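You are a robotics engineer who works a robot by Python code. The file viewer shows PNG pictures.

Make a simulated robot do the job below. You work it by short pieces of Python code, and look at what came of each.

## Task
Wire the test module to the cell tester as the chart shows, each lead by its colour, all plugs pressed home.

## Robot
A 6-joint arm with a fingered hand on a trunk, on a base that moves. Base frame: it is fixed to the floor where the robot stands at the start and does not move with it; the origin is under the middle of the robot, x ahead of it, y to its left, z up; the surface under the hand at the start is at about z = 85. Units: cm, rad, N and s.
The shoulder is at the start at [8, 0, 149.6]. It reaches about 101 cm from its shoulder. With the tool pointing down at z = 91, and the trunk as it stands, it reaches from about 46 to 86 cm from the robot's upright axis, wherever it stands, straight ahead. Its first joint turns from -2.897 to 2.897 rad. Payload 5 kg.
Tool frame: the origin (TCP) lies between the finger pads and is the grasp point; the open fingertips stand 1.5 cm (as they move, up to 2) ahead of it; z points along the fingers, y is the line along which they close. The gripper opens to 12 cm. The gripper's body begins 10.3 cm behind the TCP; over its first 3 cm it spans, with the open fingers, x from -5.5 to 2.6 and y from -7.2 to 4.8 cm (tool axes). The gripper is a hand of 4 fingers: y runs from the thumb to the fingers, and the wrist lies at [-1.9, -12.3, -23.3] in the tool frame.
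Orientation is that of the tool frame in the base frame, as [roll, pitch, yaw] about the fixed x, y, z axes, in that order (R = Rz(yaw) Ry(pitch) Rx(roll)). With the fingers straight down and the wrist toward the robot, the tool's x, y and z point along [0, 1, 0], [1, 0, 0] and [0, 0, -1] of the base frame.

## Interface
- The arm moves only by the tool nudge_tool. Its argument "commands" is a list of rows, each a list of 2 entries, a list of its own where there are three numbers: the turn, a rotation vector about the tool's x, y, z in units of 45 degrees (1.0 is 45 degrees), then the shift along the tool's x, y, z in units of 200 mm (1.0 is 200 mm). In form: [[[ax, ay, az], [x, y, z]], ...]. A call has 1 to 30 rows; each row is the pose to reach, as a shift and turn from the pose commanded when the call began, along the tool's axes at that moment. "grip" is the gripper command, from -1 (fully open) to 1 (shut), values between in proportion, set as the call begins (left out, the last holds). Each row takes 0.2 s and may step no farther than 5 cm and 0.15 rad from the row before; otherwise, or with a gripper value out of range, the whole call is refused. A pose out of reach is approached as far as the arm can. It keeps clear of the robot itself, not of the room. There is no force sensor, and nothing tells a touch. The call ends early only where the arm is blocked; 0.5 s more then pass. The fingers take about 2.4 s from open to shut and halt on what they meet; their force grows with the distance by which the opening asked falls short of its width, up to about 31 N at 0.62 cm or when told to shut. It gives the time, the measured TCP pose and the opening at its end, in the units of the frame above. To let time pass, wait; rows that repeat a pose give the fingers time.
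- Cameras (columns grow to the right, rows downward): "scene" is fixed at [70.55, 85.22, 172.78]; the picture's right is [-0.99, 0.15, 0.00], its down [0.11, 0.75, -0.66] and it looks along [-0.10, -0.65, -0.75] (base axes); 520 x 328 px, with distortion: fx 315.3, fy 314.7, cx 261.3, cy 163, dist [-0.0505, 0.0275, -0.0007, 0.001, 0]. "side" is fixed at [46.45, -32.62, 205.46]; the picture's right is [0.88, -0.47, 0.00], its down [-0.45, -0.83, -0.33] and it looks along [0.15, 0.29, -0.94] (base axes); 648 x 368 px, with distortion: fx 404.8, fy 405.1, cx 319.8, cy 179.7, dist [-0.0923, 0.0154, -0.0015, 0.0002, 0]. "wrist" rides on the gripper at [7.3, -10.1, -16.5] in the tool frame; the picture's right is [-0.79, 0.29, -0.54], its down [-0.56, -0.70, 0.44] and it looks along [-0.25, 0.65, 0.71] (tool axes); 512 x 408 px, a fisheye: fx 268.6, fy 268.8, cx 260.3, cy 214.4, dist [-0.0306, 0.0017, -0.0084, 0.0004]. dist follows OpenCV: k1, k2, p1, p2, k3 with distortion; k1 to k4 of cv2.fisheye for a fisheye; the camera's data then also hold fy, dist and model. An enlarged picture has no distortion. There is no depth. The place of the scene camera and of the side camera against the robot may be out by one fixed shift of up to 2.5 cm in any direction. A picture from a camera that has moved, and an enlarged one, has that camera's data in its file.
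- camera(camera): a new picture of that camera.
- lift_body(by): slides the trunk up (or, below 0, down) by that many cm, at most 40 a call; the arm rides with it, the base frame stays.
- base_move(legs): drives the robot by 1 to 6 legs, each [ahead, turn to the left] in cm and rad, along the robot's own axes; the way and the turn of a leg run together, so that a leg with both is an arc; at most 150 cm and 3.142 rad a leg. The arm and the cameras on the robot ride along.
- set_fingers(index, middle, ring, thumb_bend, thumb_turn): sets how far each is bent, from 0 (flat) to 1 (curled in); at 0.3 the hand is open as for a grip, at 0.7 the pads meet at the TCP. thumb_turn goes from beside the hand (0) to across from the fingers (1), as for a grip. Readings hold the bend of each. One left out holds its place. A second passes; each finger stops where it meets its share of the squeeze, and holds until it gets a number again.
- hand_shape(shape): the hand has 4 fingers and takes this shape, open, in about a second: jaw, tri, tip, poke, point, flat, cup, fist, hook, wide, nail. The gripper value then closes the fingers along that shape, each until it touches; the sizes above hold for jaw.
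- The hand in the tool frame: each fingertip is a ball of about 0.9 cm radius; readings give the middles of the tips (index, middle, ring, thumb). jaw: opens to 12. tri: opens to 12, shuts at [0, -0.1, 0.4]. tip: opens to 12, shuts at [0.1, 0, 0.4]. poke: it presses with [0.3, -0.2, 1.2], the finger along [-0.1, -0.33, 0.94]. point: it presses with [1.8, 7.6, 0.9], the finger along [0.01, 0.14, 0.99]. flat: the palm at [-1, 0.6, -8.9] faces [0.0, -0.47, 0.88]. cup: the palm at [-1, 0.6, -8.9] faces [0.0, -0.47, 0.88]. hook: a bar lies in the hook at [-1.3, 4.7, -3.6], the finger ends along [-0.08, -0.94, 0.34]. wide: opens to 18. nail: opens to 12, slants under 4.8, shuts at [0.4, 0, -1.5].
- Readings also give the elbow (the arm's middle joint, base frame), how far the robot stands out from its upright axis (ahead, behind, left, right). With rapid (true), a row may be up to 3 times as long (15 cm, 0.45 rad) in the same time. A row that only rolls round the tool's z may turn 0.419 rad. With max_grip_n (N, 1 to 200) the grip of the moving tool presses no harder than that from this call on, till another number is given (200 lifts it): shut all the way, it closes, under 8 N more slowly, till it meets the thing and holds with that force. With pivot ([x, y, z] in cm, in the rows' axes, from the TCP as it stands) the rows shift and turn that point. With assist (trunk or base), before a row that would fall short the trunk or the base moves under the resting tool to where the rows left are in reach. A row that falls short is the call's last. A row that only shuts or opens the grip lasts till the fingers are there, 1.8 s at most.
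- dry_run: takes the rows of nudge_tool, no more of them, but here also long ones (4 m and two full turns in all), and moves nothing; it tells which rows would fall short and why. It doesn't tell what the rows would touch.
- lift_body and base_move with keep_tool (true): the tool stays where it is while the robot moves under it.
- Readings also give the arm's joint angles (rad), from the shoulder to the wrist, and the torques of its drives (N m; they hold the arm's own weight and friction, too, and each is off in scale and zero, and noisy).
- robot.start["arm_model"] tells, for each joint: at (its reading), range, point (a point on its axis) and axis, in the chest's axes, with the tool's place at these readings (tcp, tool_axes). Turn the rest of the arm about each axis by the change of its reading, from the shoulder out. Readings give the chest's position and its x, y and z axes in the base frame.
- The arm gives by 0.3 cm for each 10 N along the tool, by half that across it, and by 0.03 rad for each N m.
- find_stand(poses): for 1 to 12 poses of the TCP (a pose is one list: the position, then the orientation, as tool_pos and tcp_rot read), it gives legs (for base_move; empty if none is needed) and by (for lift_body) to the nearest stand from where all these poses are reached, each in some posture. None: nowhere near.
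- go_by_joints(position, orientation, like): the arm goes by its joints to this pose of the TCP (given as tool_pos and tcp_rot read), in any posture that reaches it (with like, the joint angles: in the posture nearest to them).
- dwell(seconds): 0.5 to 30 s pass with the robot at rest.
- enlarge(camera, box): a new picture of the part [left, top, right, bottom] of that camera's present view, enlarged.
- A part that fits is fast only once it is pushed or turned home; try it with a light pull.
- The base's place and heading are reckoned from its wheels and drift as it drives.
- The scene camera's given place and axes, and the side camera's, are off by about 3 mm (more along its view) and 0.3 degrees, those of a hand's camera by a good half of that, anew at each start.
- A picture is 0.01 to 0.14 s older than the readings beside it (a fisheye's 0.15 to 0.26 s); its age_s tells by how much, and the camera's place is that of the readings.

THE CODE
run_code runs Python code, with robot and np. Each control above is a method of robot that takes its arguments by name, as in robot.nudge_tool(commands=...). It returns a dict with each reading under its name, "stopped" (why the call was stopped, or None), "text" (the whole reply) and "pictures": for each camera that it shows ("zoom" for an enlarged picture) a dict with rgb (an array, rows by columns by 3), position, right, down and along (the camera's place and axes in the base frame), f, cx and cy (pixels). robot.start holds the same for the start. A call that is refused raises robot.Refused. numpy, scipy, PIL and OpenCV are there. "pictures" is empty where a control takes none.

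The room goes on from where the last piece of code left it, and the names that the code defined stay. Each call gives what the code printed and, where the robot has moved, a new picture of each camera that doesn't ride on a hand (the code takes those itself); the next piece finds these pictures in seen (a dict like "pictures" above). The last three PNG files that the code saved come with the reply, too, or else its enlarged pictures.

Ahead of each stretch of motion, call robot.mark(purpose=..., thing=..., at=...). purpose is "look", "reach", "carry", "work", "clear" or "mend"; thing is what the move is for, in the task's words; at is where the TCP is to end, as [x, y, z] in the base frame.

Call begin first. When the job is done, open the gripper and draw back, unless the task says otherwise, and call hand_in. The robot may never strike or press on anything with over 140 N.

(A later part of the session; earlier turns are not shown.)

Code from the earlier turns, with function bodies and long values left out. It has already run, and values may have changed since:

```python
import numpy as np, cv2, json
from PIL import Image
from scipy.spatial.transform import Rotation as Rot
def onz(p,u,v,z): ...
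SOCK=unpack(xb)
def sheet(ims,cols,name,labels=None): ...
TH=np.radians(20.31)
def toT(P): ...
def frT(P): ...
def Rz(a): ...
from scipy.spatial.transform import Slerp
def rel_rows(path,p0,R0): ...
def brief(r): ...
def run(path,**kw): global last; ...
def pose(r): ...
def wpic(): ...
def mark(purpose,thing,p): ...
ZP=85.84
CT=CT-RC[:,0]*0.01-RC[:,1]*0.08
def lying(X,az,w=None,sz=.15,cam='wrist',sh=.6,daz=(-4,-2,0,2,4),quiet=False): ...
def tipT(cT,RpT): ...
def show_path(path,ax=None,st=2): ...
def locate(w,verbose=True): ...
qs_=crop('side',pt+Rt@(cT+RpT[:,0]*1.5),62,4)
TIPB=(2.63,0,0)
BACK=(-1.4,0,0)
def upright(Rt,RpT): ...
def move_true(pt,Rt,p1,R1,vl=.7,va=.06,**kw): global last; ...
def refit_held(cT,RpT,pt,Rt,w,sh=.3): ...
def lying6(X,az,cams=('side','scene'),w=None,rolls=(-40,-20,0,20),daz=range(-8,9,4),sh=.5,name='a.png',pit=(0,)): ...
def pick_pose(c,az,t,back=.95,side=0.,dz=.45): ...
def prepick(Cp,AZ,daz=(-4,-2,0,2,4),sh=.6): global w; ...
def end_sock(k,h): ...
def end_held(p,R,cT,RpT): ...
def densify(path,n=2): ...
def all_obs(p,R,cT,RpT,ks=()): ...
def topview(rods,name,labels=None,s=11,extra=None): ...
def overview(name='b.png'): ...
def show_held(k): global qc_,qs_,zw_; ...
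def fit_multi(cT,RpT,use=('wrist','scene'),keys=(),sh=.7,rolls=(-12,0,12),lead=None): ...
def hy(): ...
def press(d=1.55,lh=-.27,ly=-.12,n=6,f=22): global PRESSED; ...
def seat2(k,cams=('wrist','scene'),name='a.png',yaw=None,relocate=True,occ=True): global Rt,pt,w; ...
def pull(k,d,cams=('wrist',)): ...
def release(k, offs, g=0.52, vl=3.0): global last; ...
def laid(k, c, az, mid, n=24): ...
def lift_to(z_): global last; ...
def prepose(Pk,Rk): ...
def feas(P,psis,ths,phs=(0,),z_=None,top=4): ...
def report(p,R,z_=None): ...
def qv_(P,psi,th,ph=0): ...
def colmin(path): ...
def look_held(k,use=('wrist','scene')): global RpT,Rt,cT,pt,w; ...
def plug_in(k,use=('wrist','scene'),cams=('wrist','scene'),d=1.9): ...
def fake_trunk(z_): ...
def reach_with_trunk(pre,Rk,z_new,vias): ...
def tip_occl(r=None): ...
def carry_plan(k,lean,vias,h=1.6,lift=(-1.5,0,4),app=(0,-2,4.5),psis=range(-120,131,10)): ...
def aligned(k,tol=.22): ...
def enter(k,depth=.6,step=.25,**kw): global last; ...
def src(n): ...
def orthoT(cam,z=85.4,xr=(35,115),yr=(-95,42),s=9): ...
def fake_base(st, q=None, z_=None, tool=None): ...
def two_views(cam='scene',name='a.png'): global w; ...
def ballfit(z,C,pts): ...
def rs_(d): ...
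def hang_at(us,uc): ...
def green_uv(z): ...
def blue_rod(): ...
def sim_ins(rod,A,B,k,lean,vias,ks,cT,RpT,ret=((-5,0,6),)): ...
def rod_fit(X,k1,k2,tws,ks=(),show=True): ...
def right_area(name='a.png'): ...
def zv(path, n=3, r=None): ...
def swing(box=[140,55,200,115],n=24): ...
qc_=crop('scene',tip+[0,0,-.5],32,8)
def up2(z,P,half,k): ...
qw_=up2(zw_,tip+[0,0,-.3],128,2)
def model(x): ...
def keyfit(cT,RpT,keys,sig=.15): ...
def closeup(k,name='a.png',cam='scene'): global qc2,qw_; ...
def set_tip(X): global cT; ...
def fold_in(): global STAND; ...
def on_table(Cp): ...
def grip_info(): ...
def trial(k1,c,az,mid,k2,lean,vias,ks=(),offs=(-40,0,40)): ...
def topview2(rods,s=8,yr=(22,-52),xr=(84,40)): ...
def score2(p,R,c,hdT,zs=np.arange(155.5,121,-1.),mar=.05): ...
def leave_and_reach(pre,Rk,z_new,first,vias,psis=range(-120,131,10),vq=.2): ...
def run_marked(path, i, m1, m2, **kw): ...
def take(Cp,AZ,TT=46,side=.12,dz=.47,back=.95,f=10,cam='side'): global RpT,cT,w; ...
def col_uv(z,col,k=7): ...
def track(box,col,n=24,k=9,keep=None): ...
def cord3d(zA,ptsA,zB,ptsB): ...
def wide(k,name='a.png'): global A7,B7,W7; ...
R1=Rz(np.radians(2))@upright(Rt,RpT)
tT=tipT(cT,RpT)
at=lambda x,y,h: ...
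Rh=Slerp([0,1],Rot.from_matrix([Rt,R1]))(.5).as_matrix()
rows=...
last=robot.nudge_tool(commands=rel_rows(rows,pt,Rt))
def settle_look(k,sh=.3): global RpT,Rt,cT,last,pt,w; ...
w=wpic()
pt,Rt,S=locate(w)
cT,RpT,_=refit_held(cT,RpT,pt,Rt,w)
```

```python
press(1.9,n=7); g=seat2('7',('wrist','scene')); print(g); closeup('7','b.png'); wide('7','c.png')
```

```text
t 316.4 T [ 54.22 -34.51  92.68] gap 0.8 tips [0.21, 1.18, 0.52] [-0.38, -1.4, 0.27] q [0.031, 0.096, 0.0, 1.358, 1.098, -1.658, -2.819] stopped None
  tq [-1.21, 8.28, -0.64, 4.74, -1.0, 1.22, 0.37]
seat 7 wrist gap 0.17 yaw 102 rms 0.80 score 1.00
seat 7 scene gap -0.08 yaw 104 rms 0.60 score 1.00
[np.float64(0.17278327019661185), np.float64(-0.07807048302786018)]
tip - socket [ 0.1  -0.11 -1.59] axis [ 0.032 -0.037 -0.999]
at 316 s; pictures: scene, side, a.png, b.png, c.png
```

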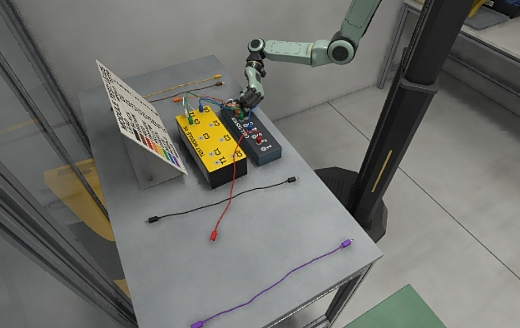

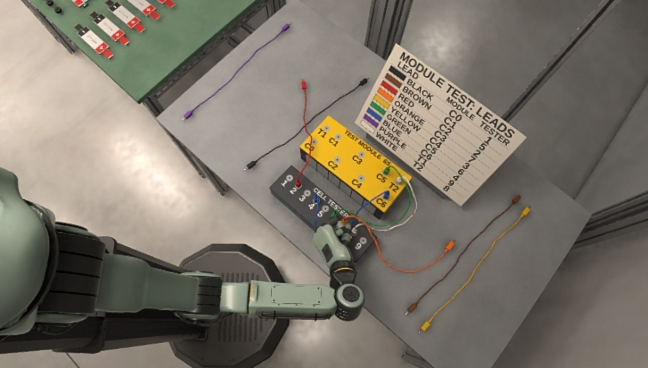

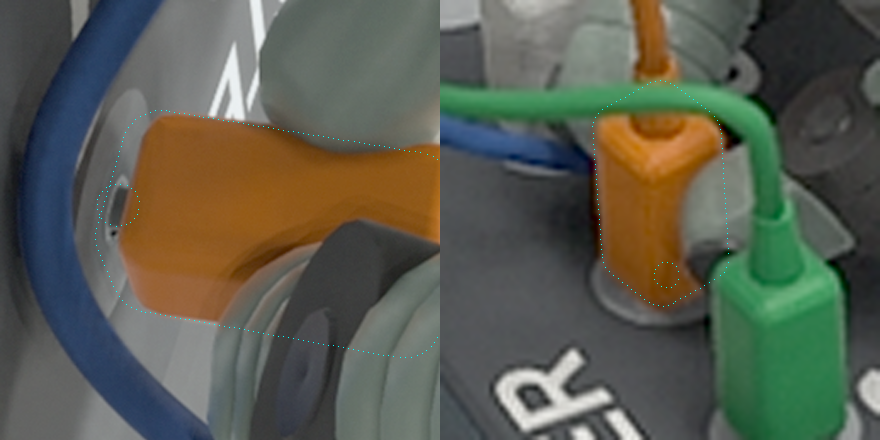

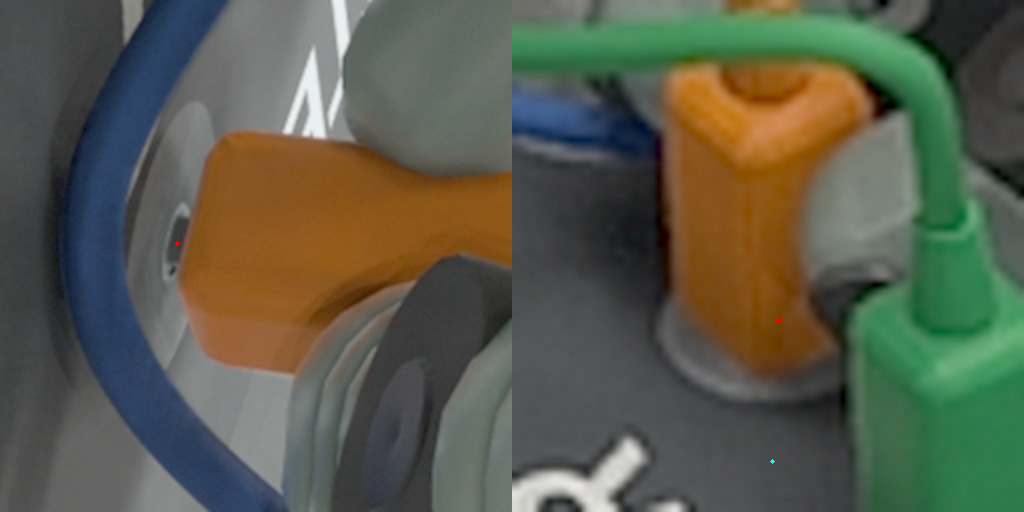

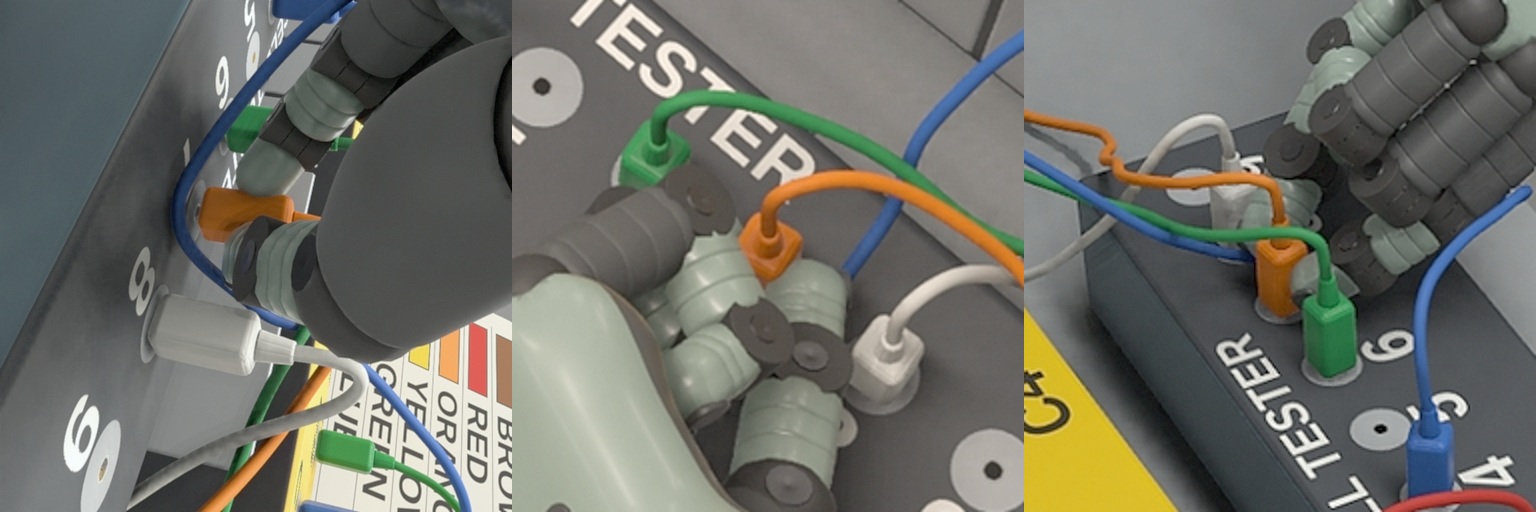

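```python
last=robot.dwell(seconds=.5); brief(last); print(last['joint torques']); g=seat2('7',('wrist','scene'))
```

```text
t 316.9 T [ 54.22 -34.51  92.68] gap 0.8 tips [0.21, 1.18, 0.52] [-0.38, -1.4, 0.27] q [0.031, 0.096, 0.0, 1.36, 1.098, -1.658, -2.817] stopped None
[-0.98, 8.81, -0.74, 4.28, -0.85, 1.22, 0.35]
seat 7 wrist gap 0.01 yaw 101 rms 0.89 score 1.00
seat 7 scene gap -0.08 yaw 104 rms 0.62 score 1.00
at 317 s; pictures: scene, side, a.png
```

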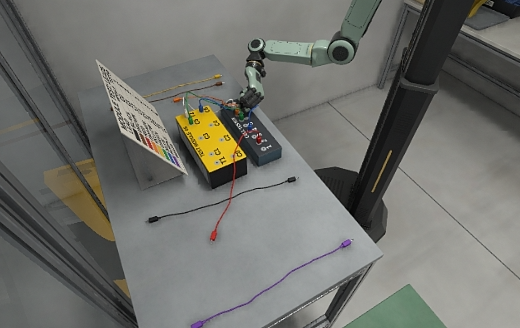

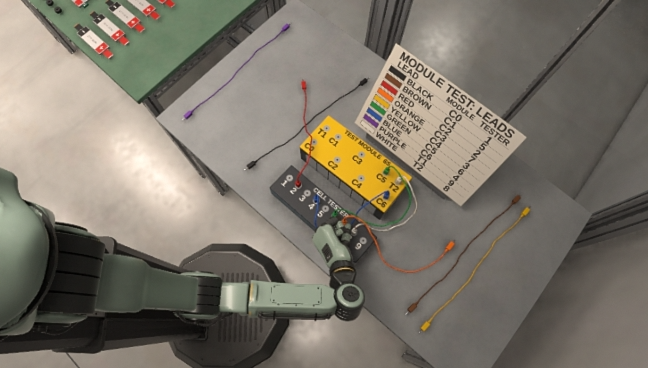

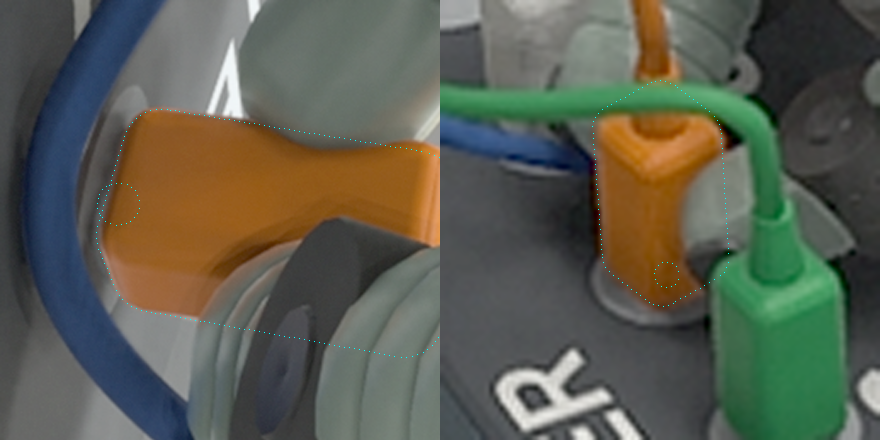

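```python
g=pull('7',1.35,('wrist','scene')); print(g)
```

```text
t 318.2 T [ 54.32 -34.18  93.26] gap 0.54 tips [0.31, 1.05, 0.44] [-0.03, -1.64, 0.48] q [0.028, 0.086, 0.0, 1.396, 1.093, -1.667, -2.791] stopped None
  tq [-0.44, 15.27, -0.57, 11.01, 3.94, -0.65, 0.01]
seat 7 wrist gap 0.05 yaw 100 rms 0.71 score 1.00
seat 7 scene gap -0.04 yaw 100 rms 0.79 score 1.00
[np.float64(0.04845007634508597), np.float64(-0.03539804206672249)]
at 318 s; pictures: scene, side, a.png
```

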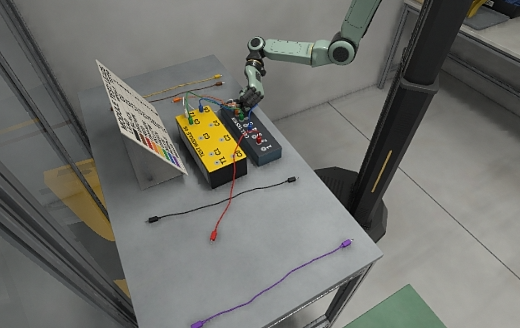

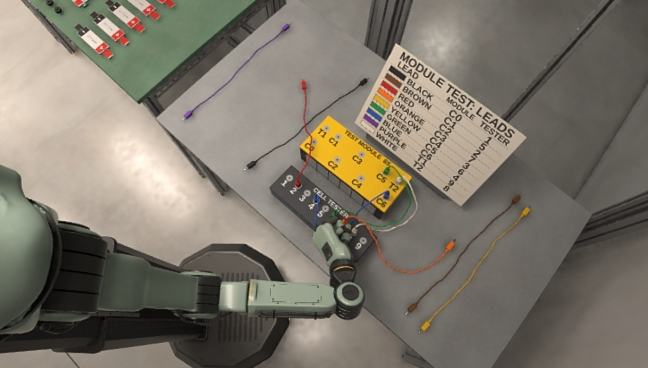

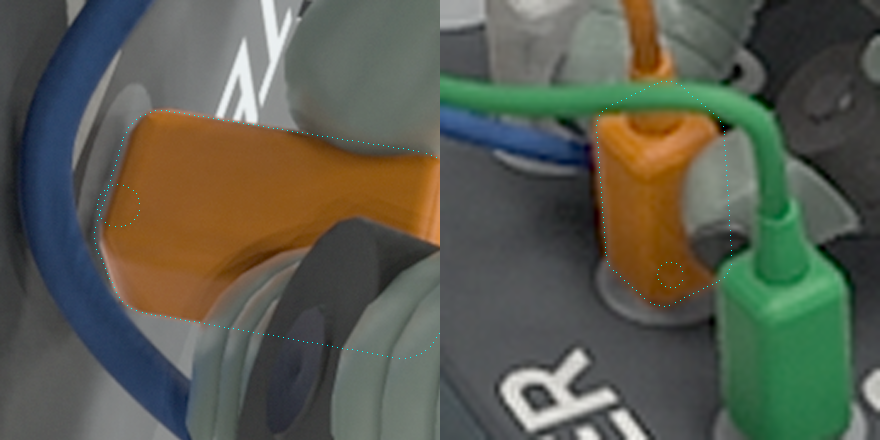

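```python
release('7',[(-4.2,0,4.6),(-3.5,-2,12)],g=.69)
overview(); g=seat2('7',('side','scene'),occ=False,yaw=TH+np.radians(98)); RS,RC_=right_area('c.png')
```

```text
rows 8 joint margin 0.10 at 7 max dq 0.09 {'table': 7.9, 'mod': 9.1, 'tes': 2.0, 'chart': 28.6, 'arm': 16.7} q end [ 0.12  0.06  0.    1.77  1.16 -1.91 -2.51]
t 320.8 T [ 50.65 -36.38 105.61] gap 1.65 tips [0.14, 1.85, 0.48] [0.12, -1.98, 0.35] q [0.129, 0.068, 0.0, 1.777, 1.166, -1.915, -2.501] stopped None
  err [-0.17 -0.2   0.35] [ 0.002 -0.004 -0.001]
seat 7 side gap 1.01 yaw 91 rms 0.94 score 0.97
seat 7 scene gap -0.03 yaw 102 rms 0.64 score 1.00
at 321 s; pictures: scene, side, b.png, a.png, c.png
```

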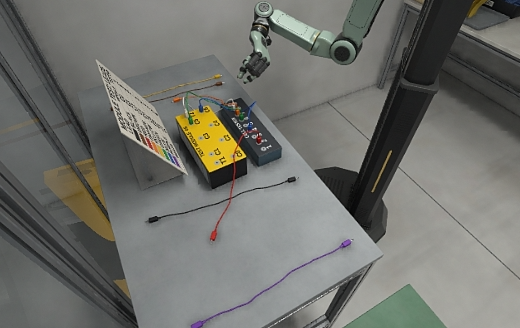

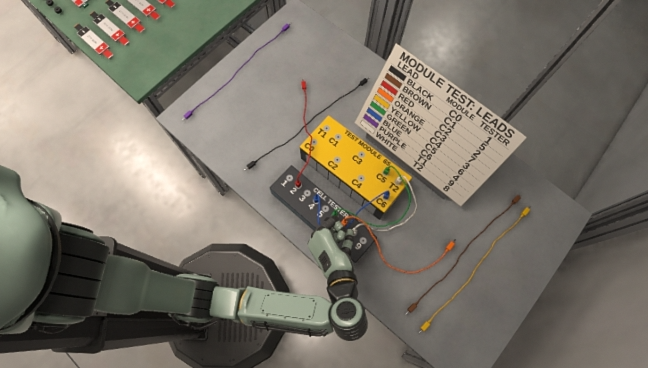

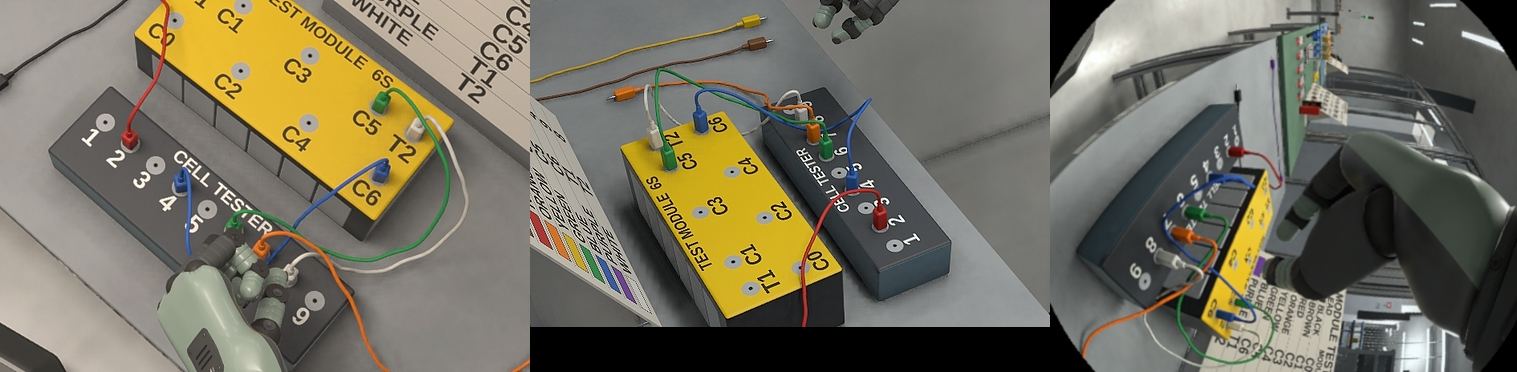

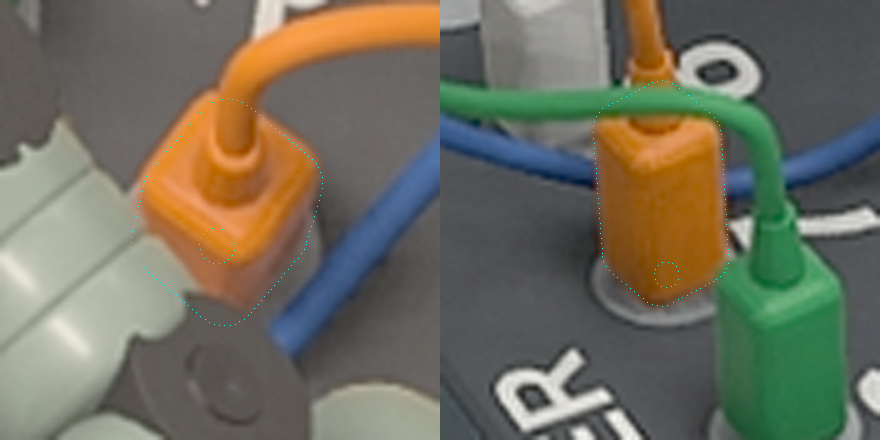

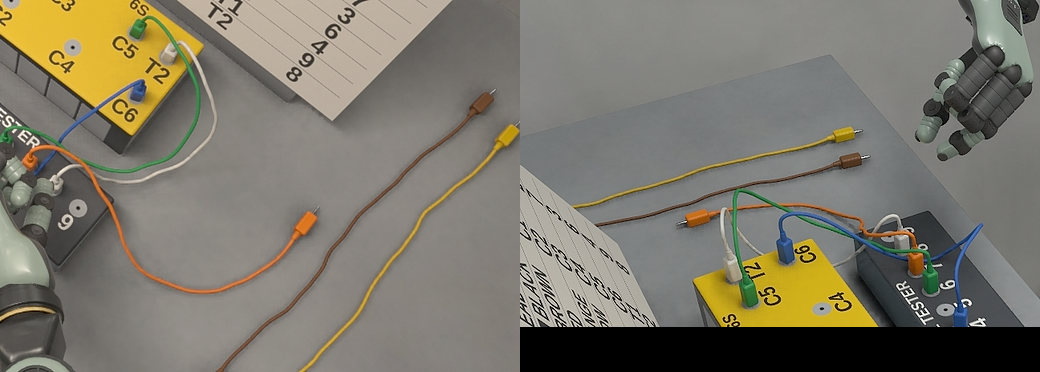

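```python
x=lying6(onz(RS,306,223,ZP),2,cams=('side','scene'),rolls=(-30,-15,0,15,30),daz=(-6,-3,0,3,6)); Cp=x[:3]; AZ=np.degrees(x[3]-TH)
print('brown cord',[toT(onz(RS,*u,85.36)).round(1).tolist() for u in ((357,222),(340,238),(327,258),(310,283))])
Pk,Rk=pick_pose(Cp,AZ,46); pre=prepose(Pk,Rk)
for z_ in (152,150,148,146): print(z_,report(Pk,Rk,z_)[:70])
ZN=147.; path=reach_with_trunk(pre,Rk,ZN,[(59,-51,108)]); show_path(path,None,3)
```

```text
T [ 71.95 -62.59  85.82] az -1.9 pitch 1.2 roll -1.1 rms 0.51 sc 0.83
  T [ 71.95 -62.59  85.82] az -1.9 pitch 1.1 roll -1.2 rms 0.51 sc 0.83
  T [ 71.96 -62.6   85.82] az -4.6 pitch 2.6 roll -12.7 rms 0.64 sc 0.84
brown cord [[76.3, -67.1, 85.4], [73.5, -66.7, 85.4], [70.6, -66.9, 85.4], [66.9, -67.0, 85.4]]
152 q [-0.18  0.51  0.    0.65 -0.71 -0.24  1.84] m 0.19 col 14.6 {'table'
150 q [-0.18  0.46  0.    0.8  -0.51 -0.32  1.63] m 0.34 col 14.1 {'table'
148 q [-0.18  0.43  0.    0.91 -0.41 -0.39  1.53] m 0.45 col 13.7 {'table'
146 q [-0.18  0.41  0.    1.01 -0.35 -0.46  1.46] m 0.55 col 13.4 {'table'
  via 20.2 psi -10 th 10 ph -15 m 0.68 [ 0.05  0.23  0.    1.75  0.66 -1.33 -0.57]
rows 29 joint margin 0.10 at 0 max dq 0.19 {'table': 11.7, 'mod': 13.3, 'tes': 13.5, 'chart': 15.4, 'arm': 17.1} q end [-0.16  0.36  0.    1.13 -0.28 -0.53  1.38]
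col 9.2
   [ 50.7 -36.7 105.6]  z [ 0.77  0.08 -0.63]
   [ 51.7 -39.4 105.2]  z [ 0.64 -0.   -0.77]
   [ 52.9 -42.2 105.2]  z [ 0.47 -0.04 -0.88]
   [ 54.5 -44.9 105.7]  z [ 0.34 -0.01 -0.94]
   [ 56.5 -47.8 106.6]  z [ 0.27  0.05 -0.96]
   [ 59.  -51.1 108. ]  z [ 0.28  0.12 -0.95]
   [ 61.7 -54.7 108.8]  z [ 0.37  0.16 -0.91]
   [ 64.3 -58.6 107.4]  z [ 0.49  0.16 -0.86]
   [ 66.9 -62.1 103.5]  z [ 0.62  0.08 -0.78]
   [ 69.2 -62.7  97.8]  z [ 0.71 -0.02 -0.7 ]
   [ 69.4 -62.5  97.2]  z [ 0.72 -0.02 -0.69]
at 321 s; pictures: a.png
```

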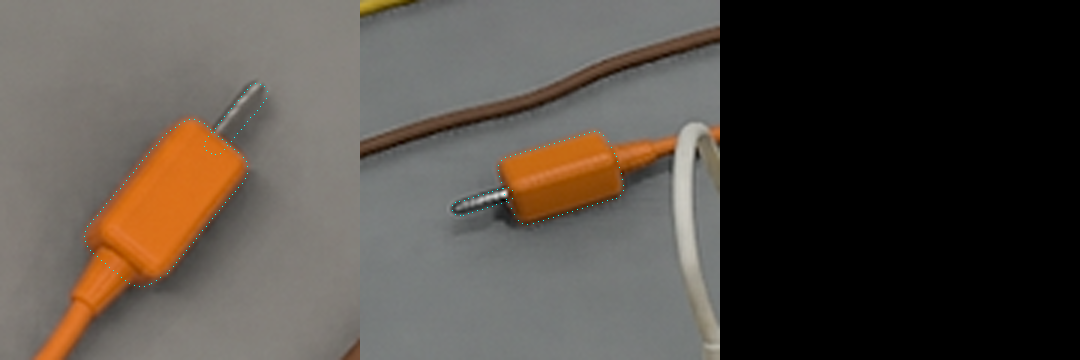

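```python
def rest():
    global last
    last=robot.dwell(seconds=.5)
mark('reach','free orange plug',Pk); run(path,grip=.58)
if not last['stopped']: lift_to(ZN)
Cp,AZ=prepick(Cp,AZ); c_,a_,_=lying(Cp,AZ,w,sz=1.); print(last['joint torques'])
```

```text
t 327.0 T [ 69.68 -62.4   97.15] gap 2.22 tips [0.14, 2.14, 0.53] [-0.01, -2.33, 0.38] q [-0.168, 0.36, 0.0, 1.126, -0.278, -0.527, 1.374] stopped None
  err [ 0.26  0.11 -0.08] [-0.002  0.004  0.006]
t 328.6 T [ 69.51 -62.32  88.78] gap 2.22 tips [0.14, 2.14, 0.53] [-0.01, -2.33, 0.38] q [-0.169, 0.36, 0.0, 1.124, -0.279, -0.527, 1.374] stopped None
lying T [ 72.06 -62.16  85.93] az -0.6 rms 0.32 score 0.82
lying T [ 72.   -62.12  86.02] az -0.7 rms 0.32 score 0.83
[0.24, 21.31, -0.46, 11.17, -0.16, 1.76, 0.12]
at 329 s; pictures: scene, side, a.png
```

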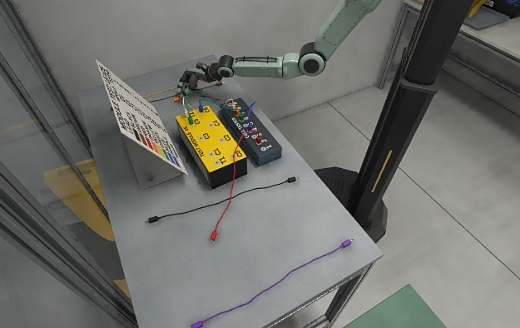

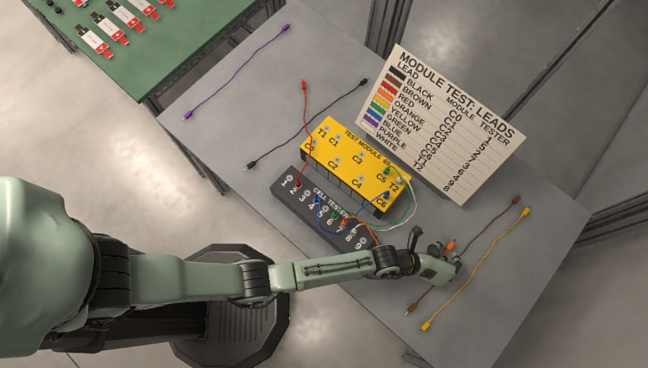

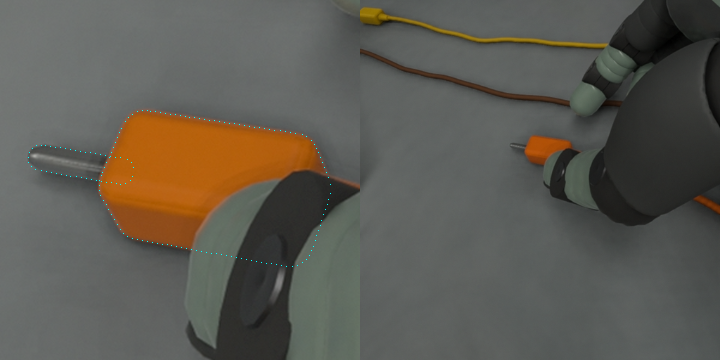

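```python
take(Cp,AZ,dz=.44,back=1.0)
```

```text
t 329.6 T [ 71.08 -62.37  86.41] gap 2.22 tips [0.14, 2.14, 0.53] [0.08, -2.14, 0.42] q [-0.176, 0.415, 0.0, 0.963, -0.316, -0.417, 1.426] stopped None
  err [ 0.03 -0.1   0.04] [ 0.004 -0.006  0.001]
  tq [-0.95, 19.96, -0.59, 8.96, -0.11, 1.13, -0.09]
t 330.7 T [ 71.13 -62.33  86.51] gap 0.95 tips [0.12, 1.3, 0.48] [0.26, -1.47, 0.35] q [-0.178, 0.417, 0.0, 0.962, -0.319, -0.417, 1.431] stopped None
held c [ 0.21 -0.11  1.32] pitch 46.7 yaw -0.1 roll 0.7 rms 0.35 score 0.77
tips in plug frame [[-0.68, -1.4, 0.53], [-0.68, 1.37, 0.68]]
at 331 s; pictures: scene, side, a.png
```

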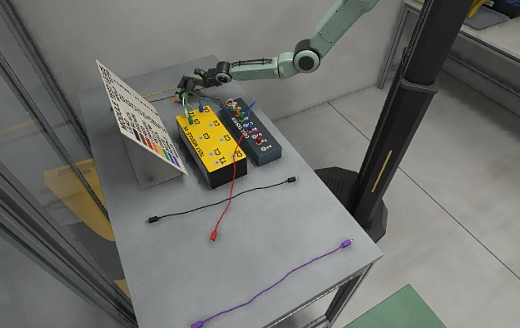

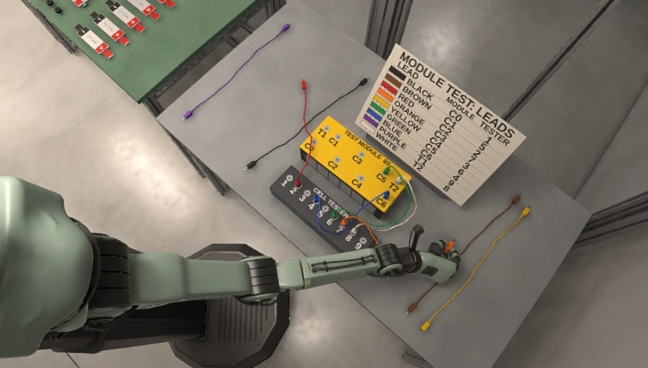

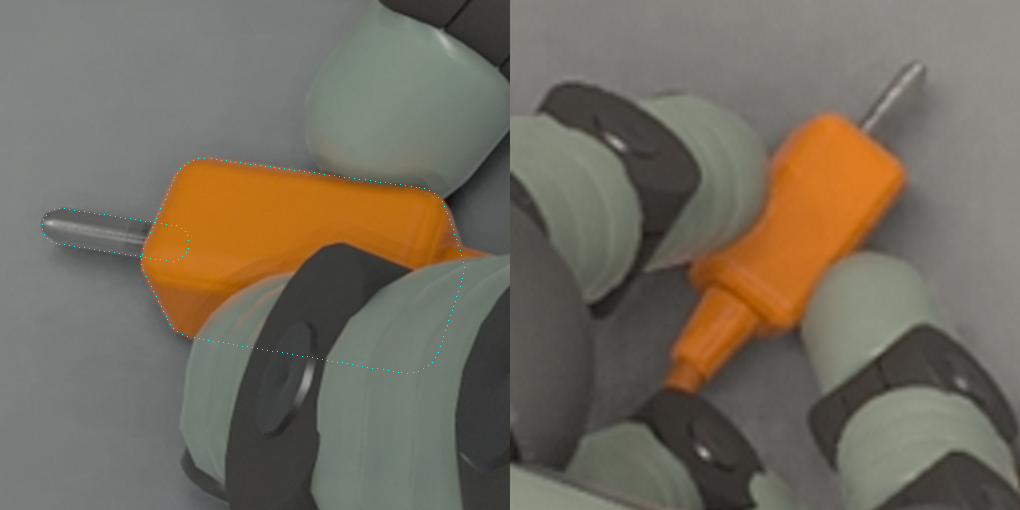

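```python
ims=[];lab=[]; ks=['C5','C6','T2','8','6','4']
for lean in (75,100,125):
    im,o=trial('7',tuple(toT(Cp)[:2]),AZ,(55,-54,87),'C3',lean,[((70,-55,101),-70,20),((71,-40,112),-40+(lean-100)*.5,-10)],ks); ims.append(im); lab.append('7>C3 %d'%lean)
for lean in (100,130,160):
    im,o=trial('5',(69,-58),-20,(56,-48,88),'C1',lean,[((68,-52,101),-70,20),((70,-34,114),-40+(lean-100)*.5,-10)],ks+['C3','7']); ims.append(im); lab.append('5>C1 %d'%lean)
for lean in (100,140,180):
    im,o=trial('C4',(73,-61),-20,(64,-50,88),'3',lean,[((68,-55,101),-70,20),((60,-36,114),-40+(lean-100)*.5,-10)],ks+['C3','7','5','2']); ims.append(im); lab.append('C4>3 %d'%lean)
sheet(ims,3,'a.png',labels=lab)
```

```text
at 331 s; pictures: a.png
```

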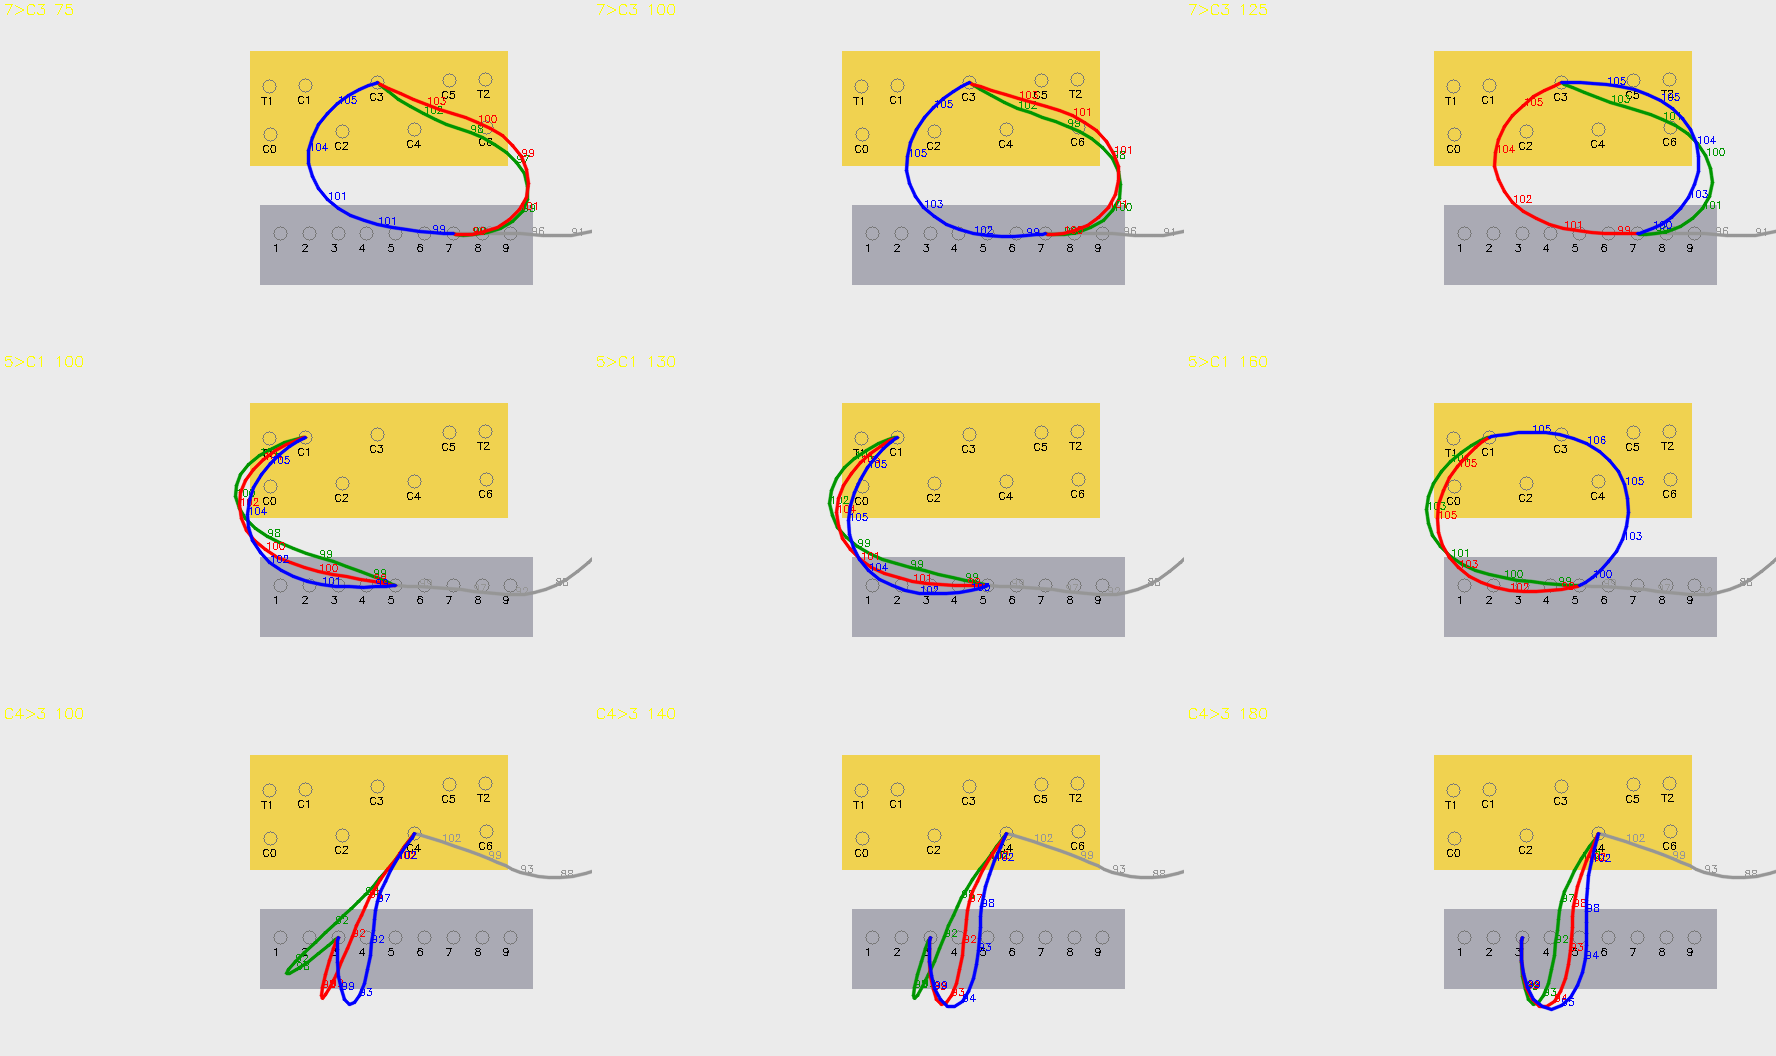

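```python
path,pe=carry_plan('C3',88,[(69,-56,101),(70,-44,111),(72,-33,109.5)],h=1.8,app=(0,-1.5,4.5))
rod,h=laid('7',toT(Cp)[:2],AZ,(55,-54,87)); A=end_sock('7',h); out=[rod.X.copy()]
P_=densify([pose(last)]+path,3)
for i,(p,R) in enumerate(P_):
    rod.step(A,end_held(p,R,cT,RpT),all_obs(p,R,cT,RpT,['C6','T2','8','C5']),outer=1)
    if i in (len(P_)//3,2*len(P_)//3,len(P_)-1): out.append(rod.X.copy())
topview(out,'a.png');
```

```text
via 5.0 psi -70 th 30 ph -15 m 0.92 [-0.28  0.27  0.    1.64 -0.3  -0.95  0.97]
  via 3.2 psi -50 th 10 ph -15 m 0.59 [-0.48  0.35  0.    1.94 -0.3  -1.41  0.51]
  via 1.1 psi -30 th -20 ph -15 m 0.56 [-0.79  0.37  0.    1.87 -0.58 -1.45  0.13]
rows 21 joint margin 0.56 at 13 max dq 0.18 {'table': 1.7, 'mod': 5.2, 'tes': 7.7, 'chart': 9.8, 'arm': 7.6} q end [-1.    0.36  0.    1.58 -0.74 -1.32 -0.12]
   [ 70.7 -62.5  87.3] [ 1.   -0.02  0.  ] z [ 0.73 -0.01 -0.68]
   [ 69.  -59.3  97.1] [ 0.98  0.08 -0.16] z [ 0.62 -0.06 -0.78]
   [ 69.1 -51.6 106.6] [ 0.89  0.23 -0.4 ] z [ 0.44 -0.08 -0.9 ]
   [ 70.4 -42.5 110.9] [ 0.69  0.39 -0.61] z [ 0.27 -0.11 -0.96]
   [ 71.7 -35.5 109.9] [ 0.46  0.31 -0.83] z [ 0.11 -0.32 -0.94]
   [ 72.6 -30.1 108.5] [ 0.22  0.17 -0.96] z [ 0.01 -0.53 -0.85]
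   [ 73.8 -25.6 104.4] [-0.01 -0.01 -1.  ] z [-0.02 -0.69 -0.72]
   [ 73.8 -24.4 100.5] [-0. -0. -1.] z [-0.02 -0.68 -0.73]
col 10.2
q [-1.    0.34  0.    1.5  -0.76 -1.26 -0.05] m 0.75 col 10.1 {'table': 11.7, 'mod': 2.0, 'tes': 13.3, 'chart': 8.3, 'arm': 15.1}{'blue': 13.9, 'white': 13.2}
at 331 s; pictures: a.png
```

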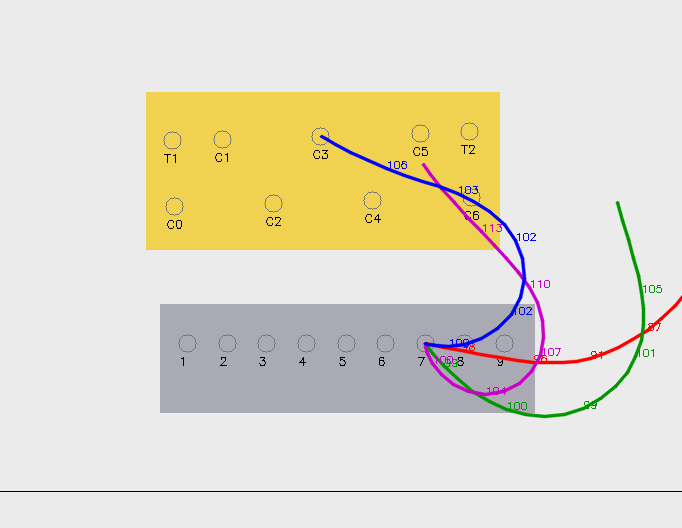

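```python
mark('carry','orange plug to module socket C3',pe); run(path,grip=1,max_grip_n=15); rest()
look_held('C3',('wrist','side')); overview()
```

```text
t 335.3 T [ 73.84 -24.5  100.16] gap 0.93 tips [0.12, 1.3, 0.48] [0.25, -1.58, 0.41] q [-0.998, 0.361, 0.0, 1.564, -0.738, -1.314, -0.115] stopped None
  err [ 0.08 -0.05 -0.34] [-0.002  0.004  0.003]
locate dT [-0.01 -0.35  0.03] [-0.002 -0.001  0.001] {'T1': 0.003, 'C1': 0.009, 'C2': 0.007, 'C3': 0.01, 'C4': 0.004}
refit c [ 0.25 -0.07  1.32] moved [ 0.04  0.04 -0.01] pitch 46.3 yaw 0.4 rms 0.45 score 0.91
multi c [ 0.24 -0.07  1.29] pitch 44.6 yaw -0.6 roll -0.5 rms 0.46 key err []
tip - socket (T) [ 0.07 -0.27  1.52] axis [-0.013  0.039 -0.999]
model: wrist tip [174. 225.] side back [776. 198.] scene tip ball [1266.  321.]
at 336 s; pictures: scene, side, a.png, b.png
```

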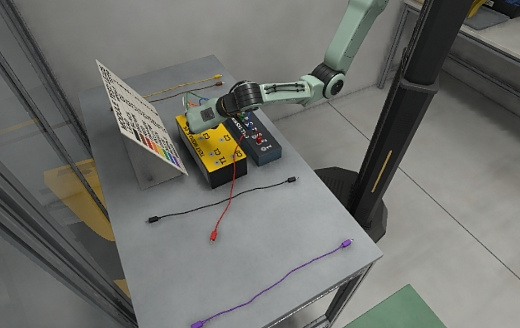

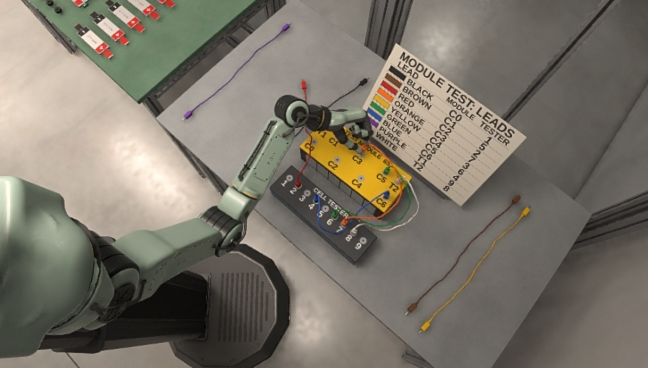

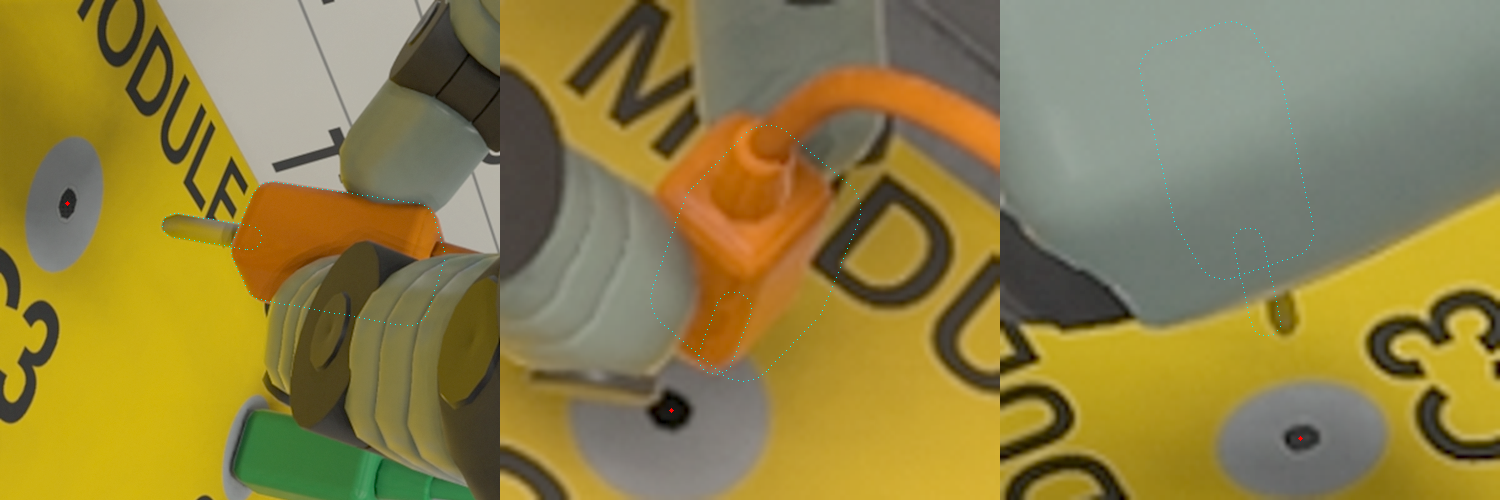

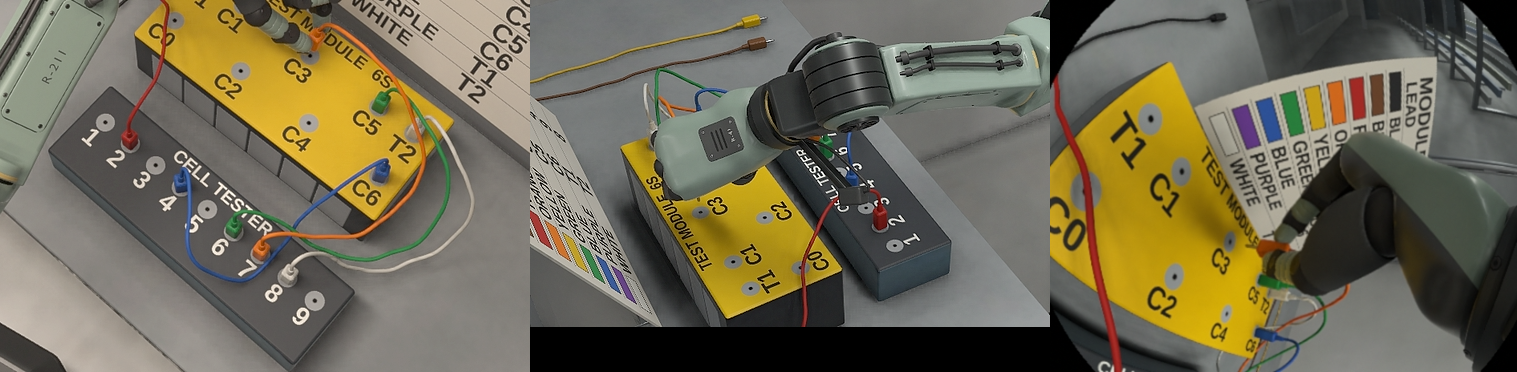

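```python
cT,RpT=fit_multi(cT,RpT,('wrist','side'),keys=[(qs_,(250,186),BACK,.02),(qc_,(283,321),TIPB,.02)],rolls=(0,)); show_held('C3'); Image.open('a.png').save('c.png'); grip_info()
```

```text
multi c [ 0.32 -0.22  1.02] pitch 44.4 yaw -0.4 roll -2.0 rms 0.50 key err [0.024, 0.005]
tip - socket (T) [-0.06 -0.03  1.67] axis [-0.01   0.041 -0.999]
model: wrist tip [170. 225.] side back [778. 196.] scene tip ball [1267.  320.]
tips in plug frame [[-0.53, -1.52, 0.19], [-0.47, 1.35, 0.44]]
at 336 s; pictures: a.png, c.png
```

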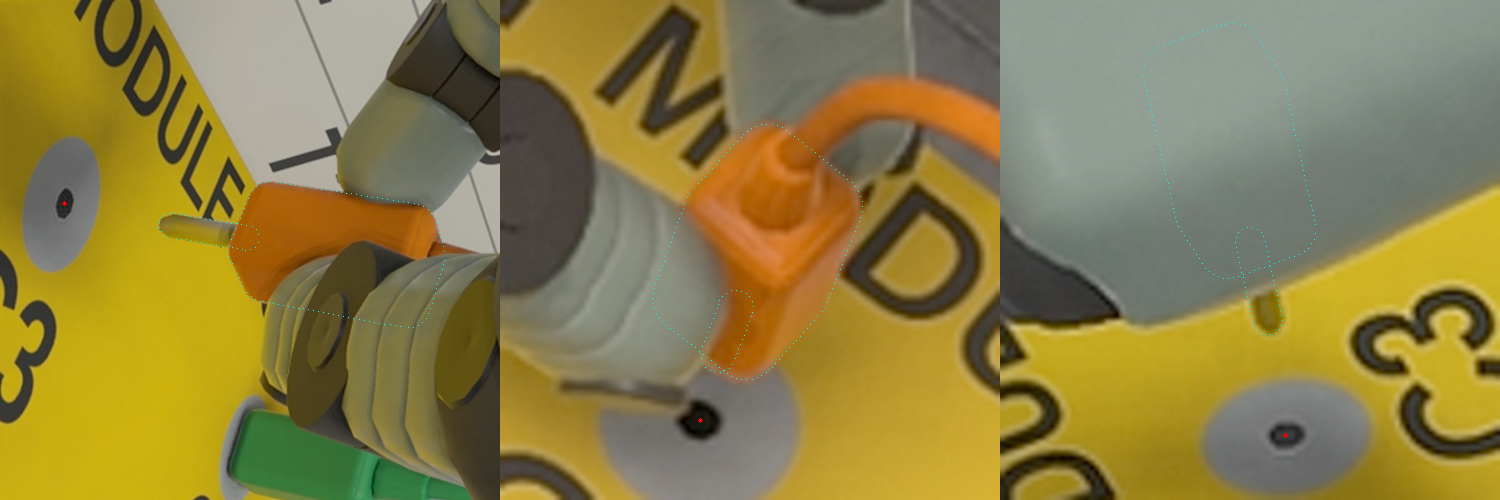

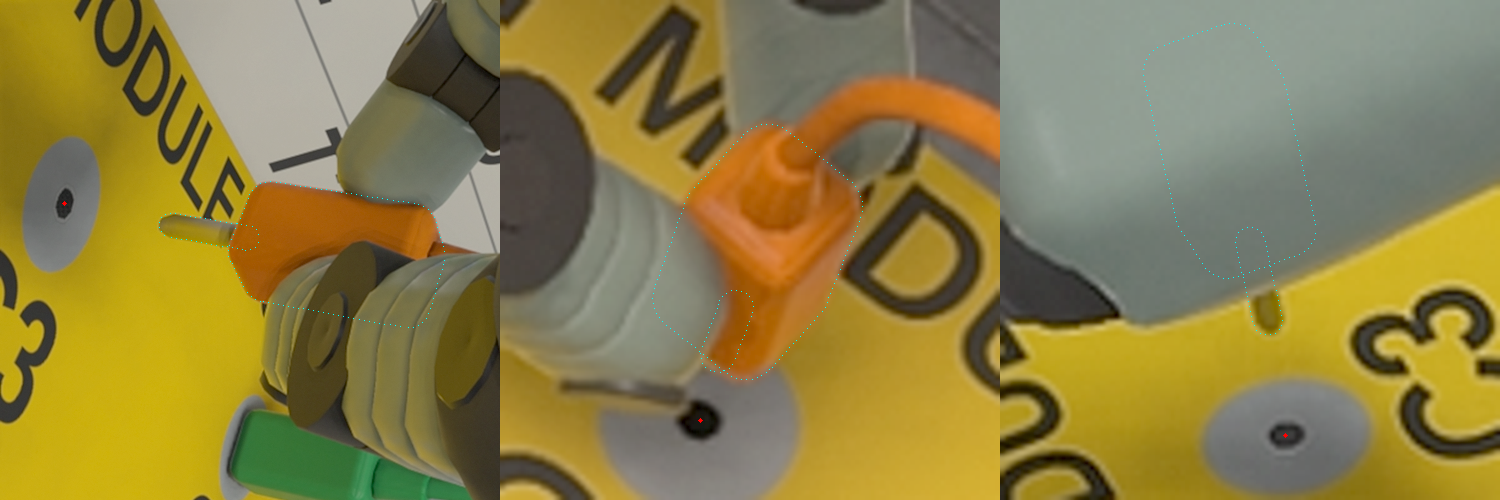

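```python
def debias(cT,a=.3):
    v=cT-CT; return cT-a*v/np.linalg.norm(v)
def align2(k,h=.4,off=(0,0)):
    global w,pt,Rt,cT,RpT
    R1=upright(Rt,RpT); p1=SOCK[k]+frT([off[0],off[1],h])-R1@tipT(cT,RpT); move_true(pt,Rt,p1,R1); settle_look(k)
align2('C3')
```

```text
t 336.9 T [ 74.01 -24.14  98.9 ] gap 0.93 tips [0.12, 1.3, 0.48] [0.25, -1.58, 0.41] q [-1.018, 0.347, 0.0, 1.522, -0.799, -1.274, -0.068] stopped None
  tq [0.48, 19.41, -0.6, 11.16, -0.96, 1.03, 0.13]
t 337.4 T [ 74.01 -24.15  98.89] gap 0.93 tips [0.12, 1.3, 0.48] [0.25, -1.58, 0.41] q [-1.018, 0.347, 0.0, 1.522, -0.798, -1.274, -0.068] stopped None
locate dT [-0.17 -0.52  0.04] [-0.001  0.003  0.001] {'T1': 0.013, 'C1': 0.008, 'C0': 0.017, 'C2': 0.005, 'C3': 0.002, 'C4': 0.003}
refit c [ 0.32 -0.22  1.02] moved [ 0. -0.  0.] pitch 44.5 yaw -0.4 rms 0.58 score 0.95
tip - socket (T) [-0.02  0.01  0.4 ] axis [ 0.001 -0.003 -1.   ]
model: wrist tip [170. 225.] side back [770. 197.] scene tip ball [1266.  315.]
tip - socket [-0.02  0.01  0.4 ] axis [ 0.001 -0.003 -1.   ]
at 337 s; pictures: scene, side, a.png, b.png
```

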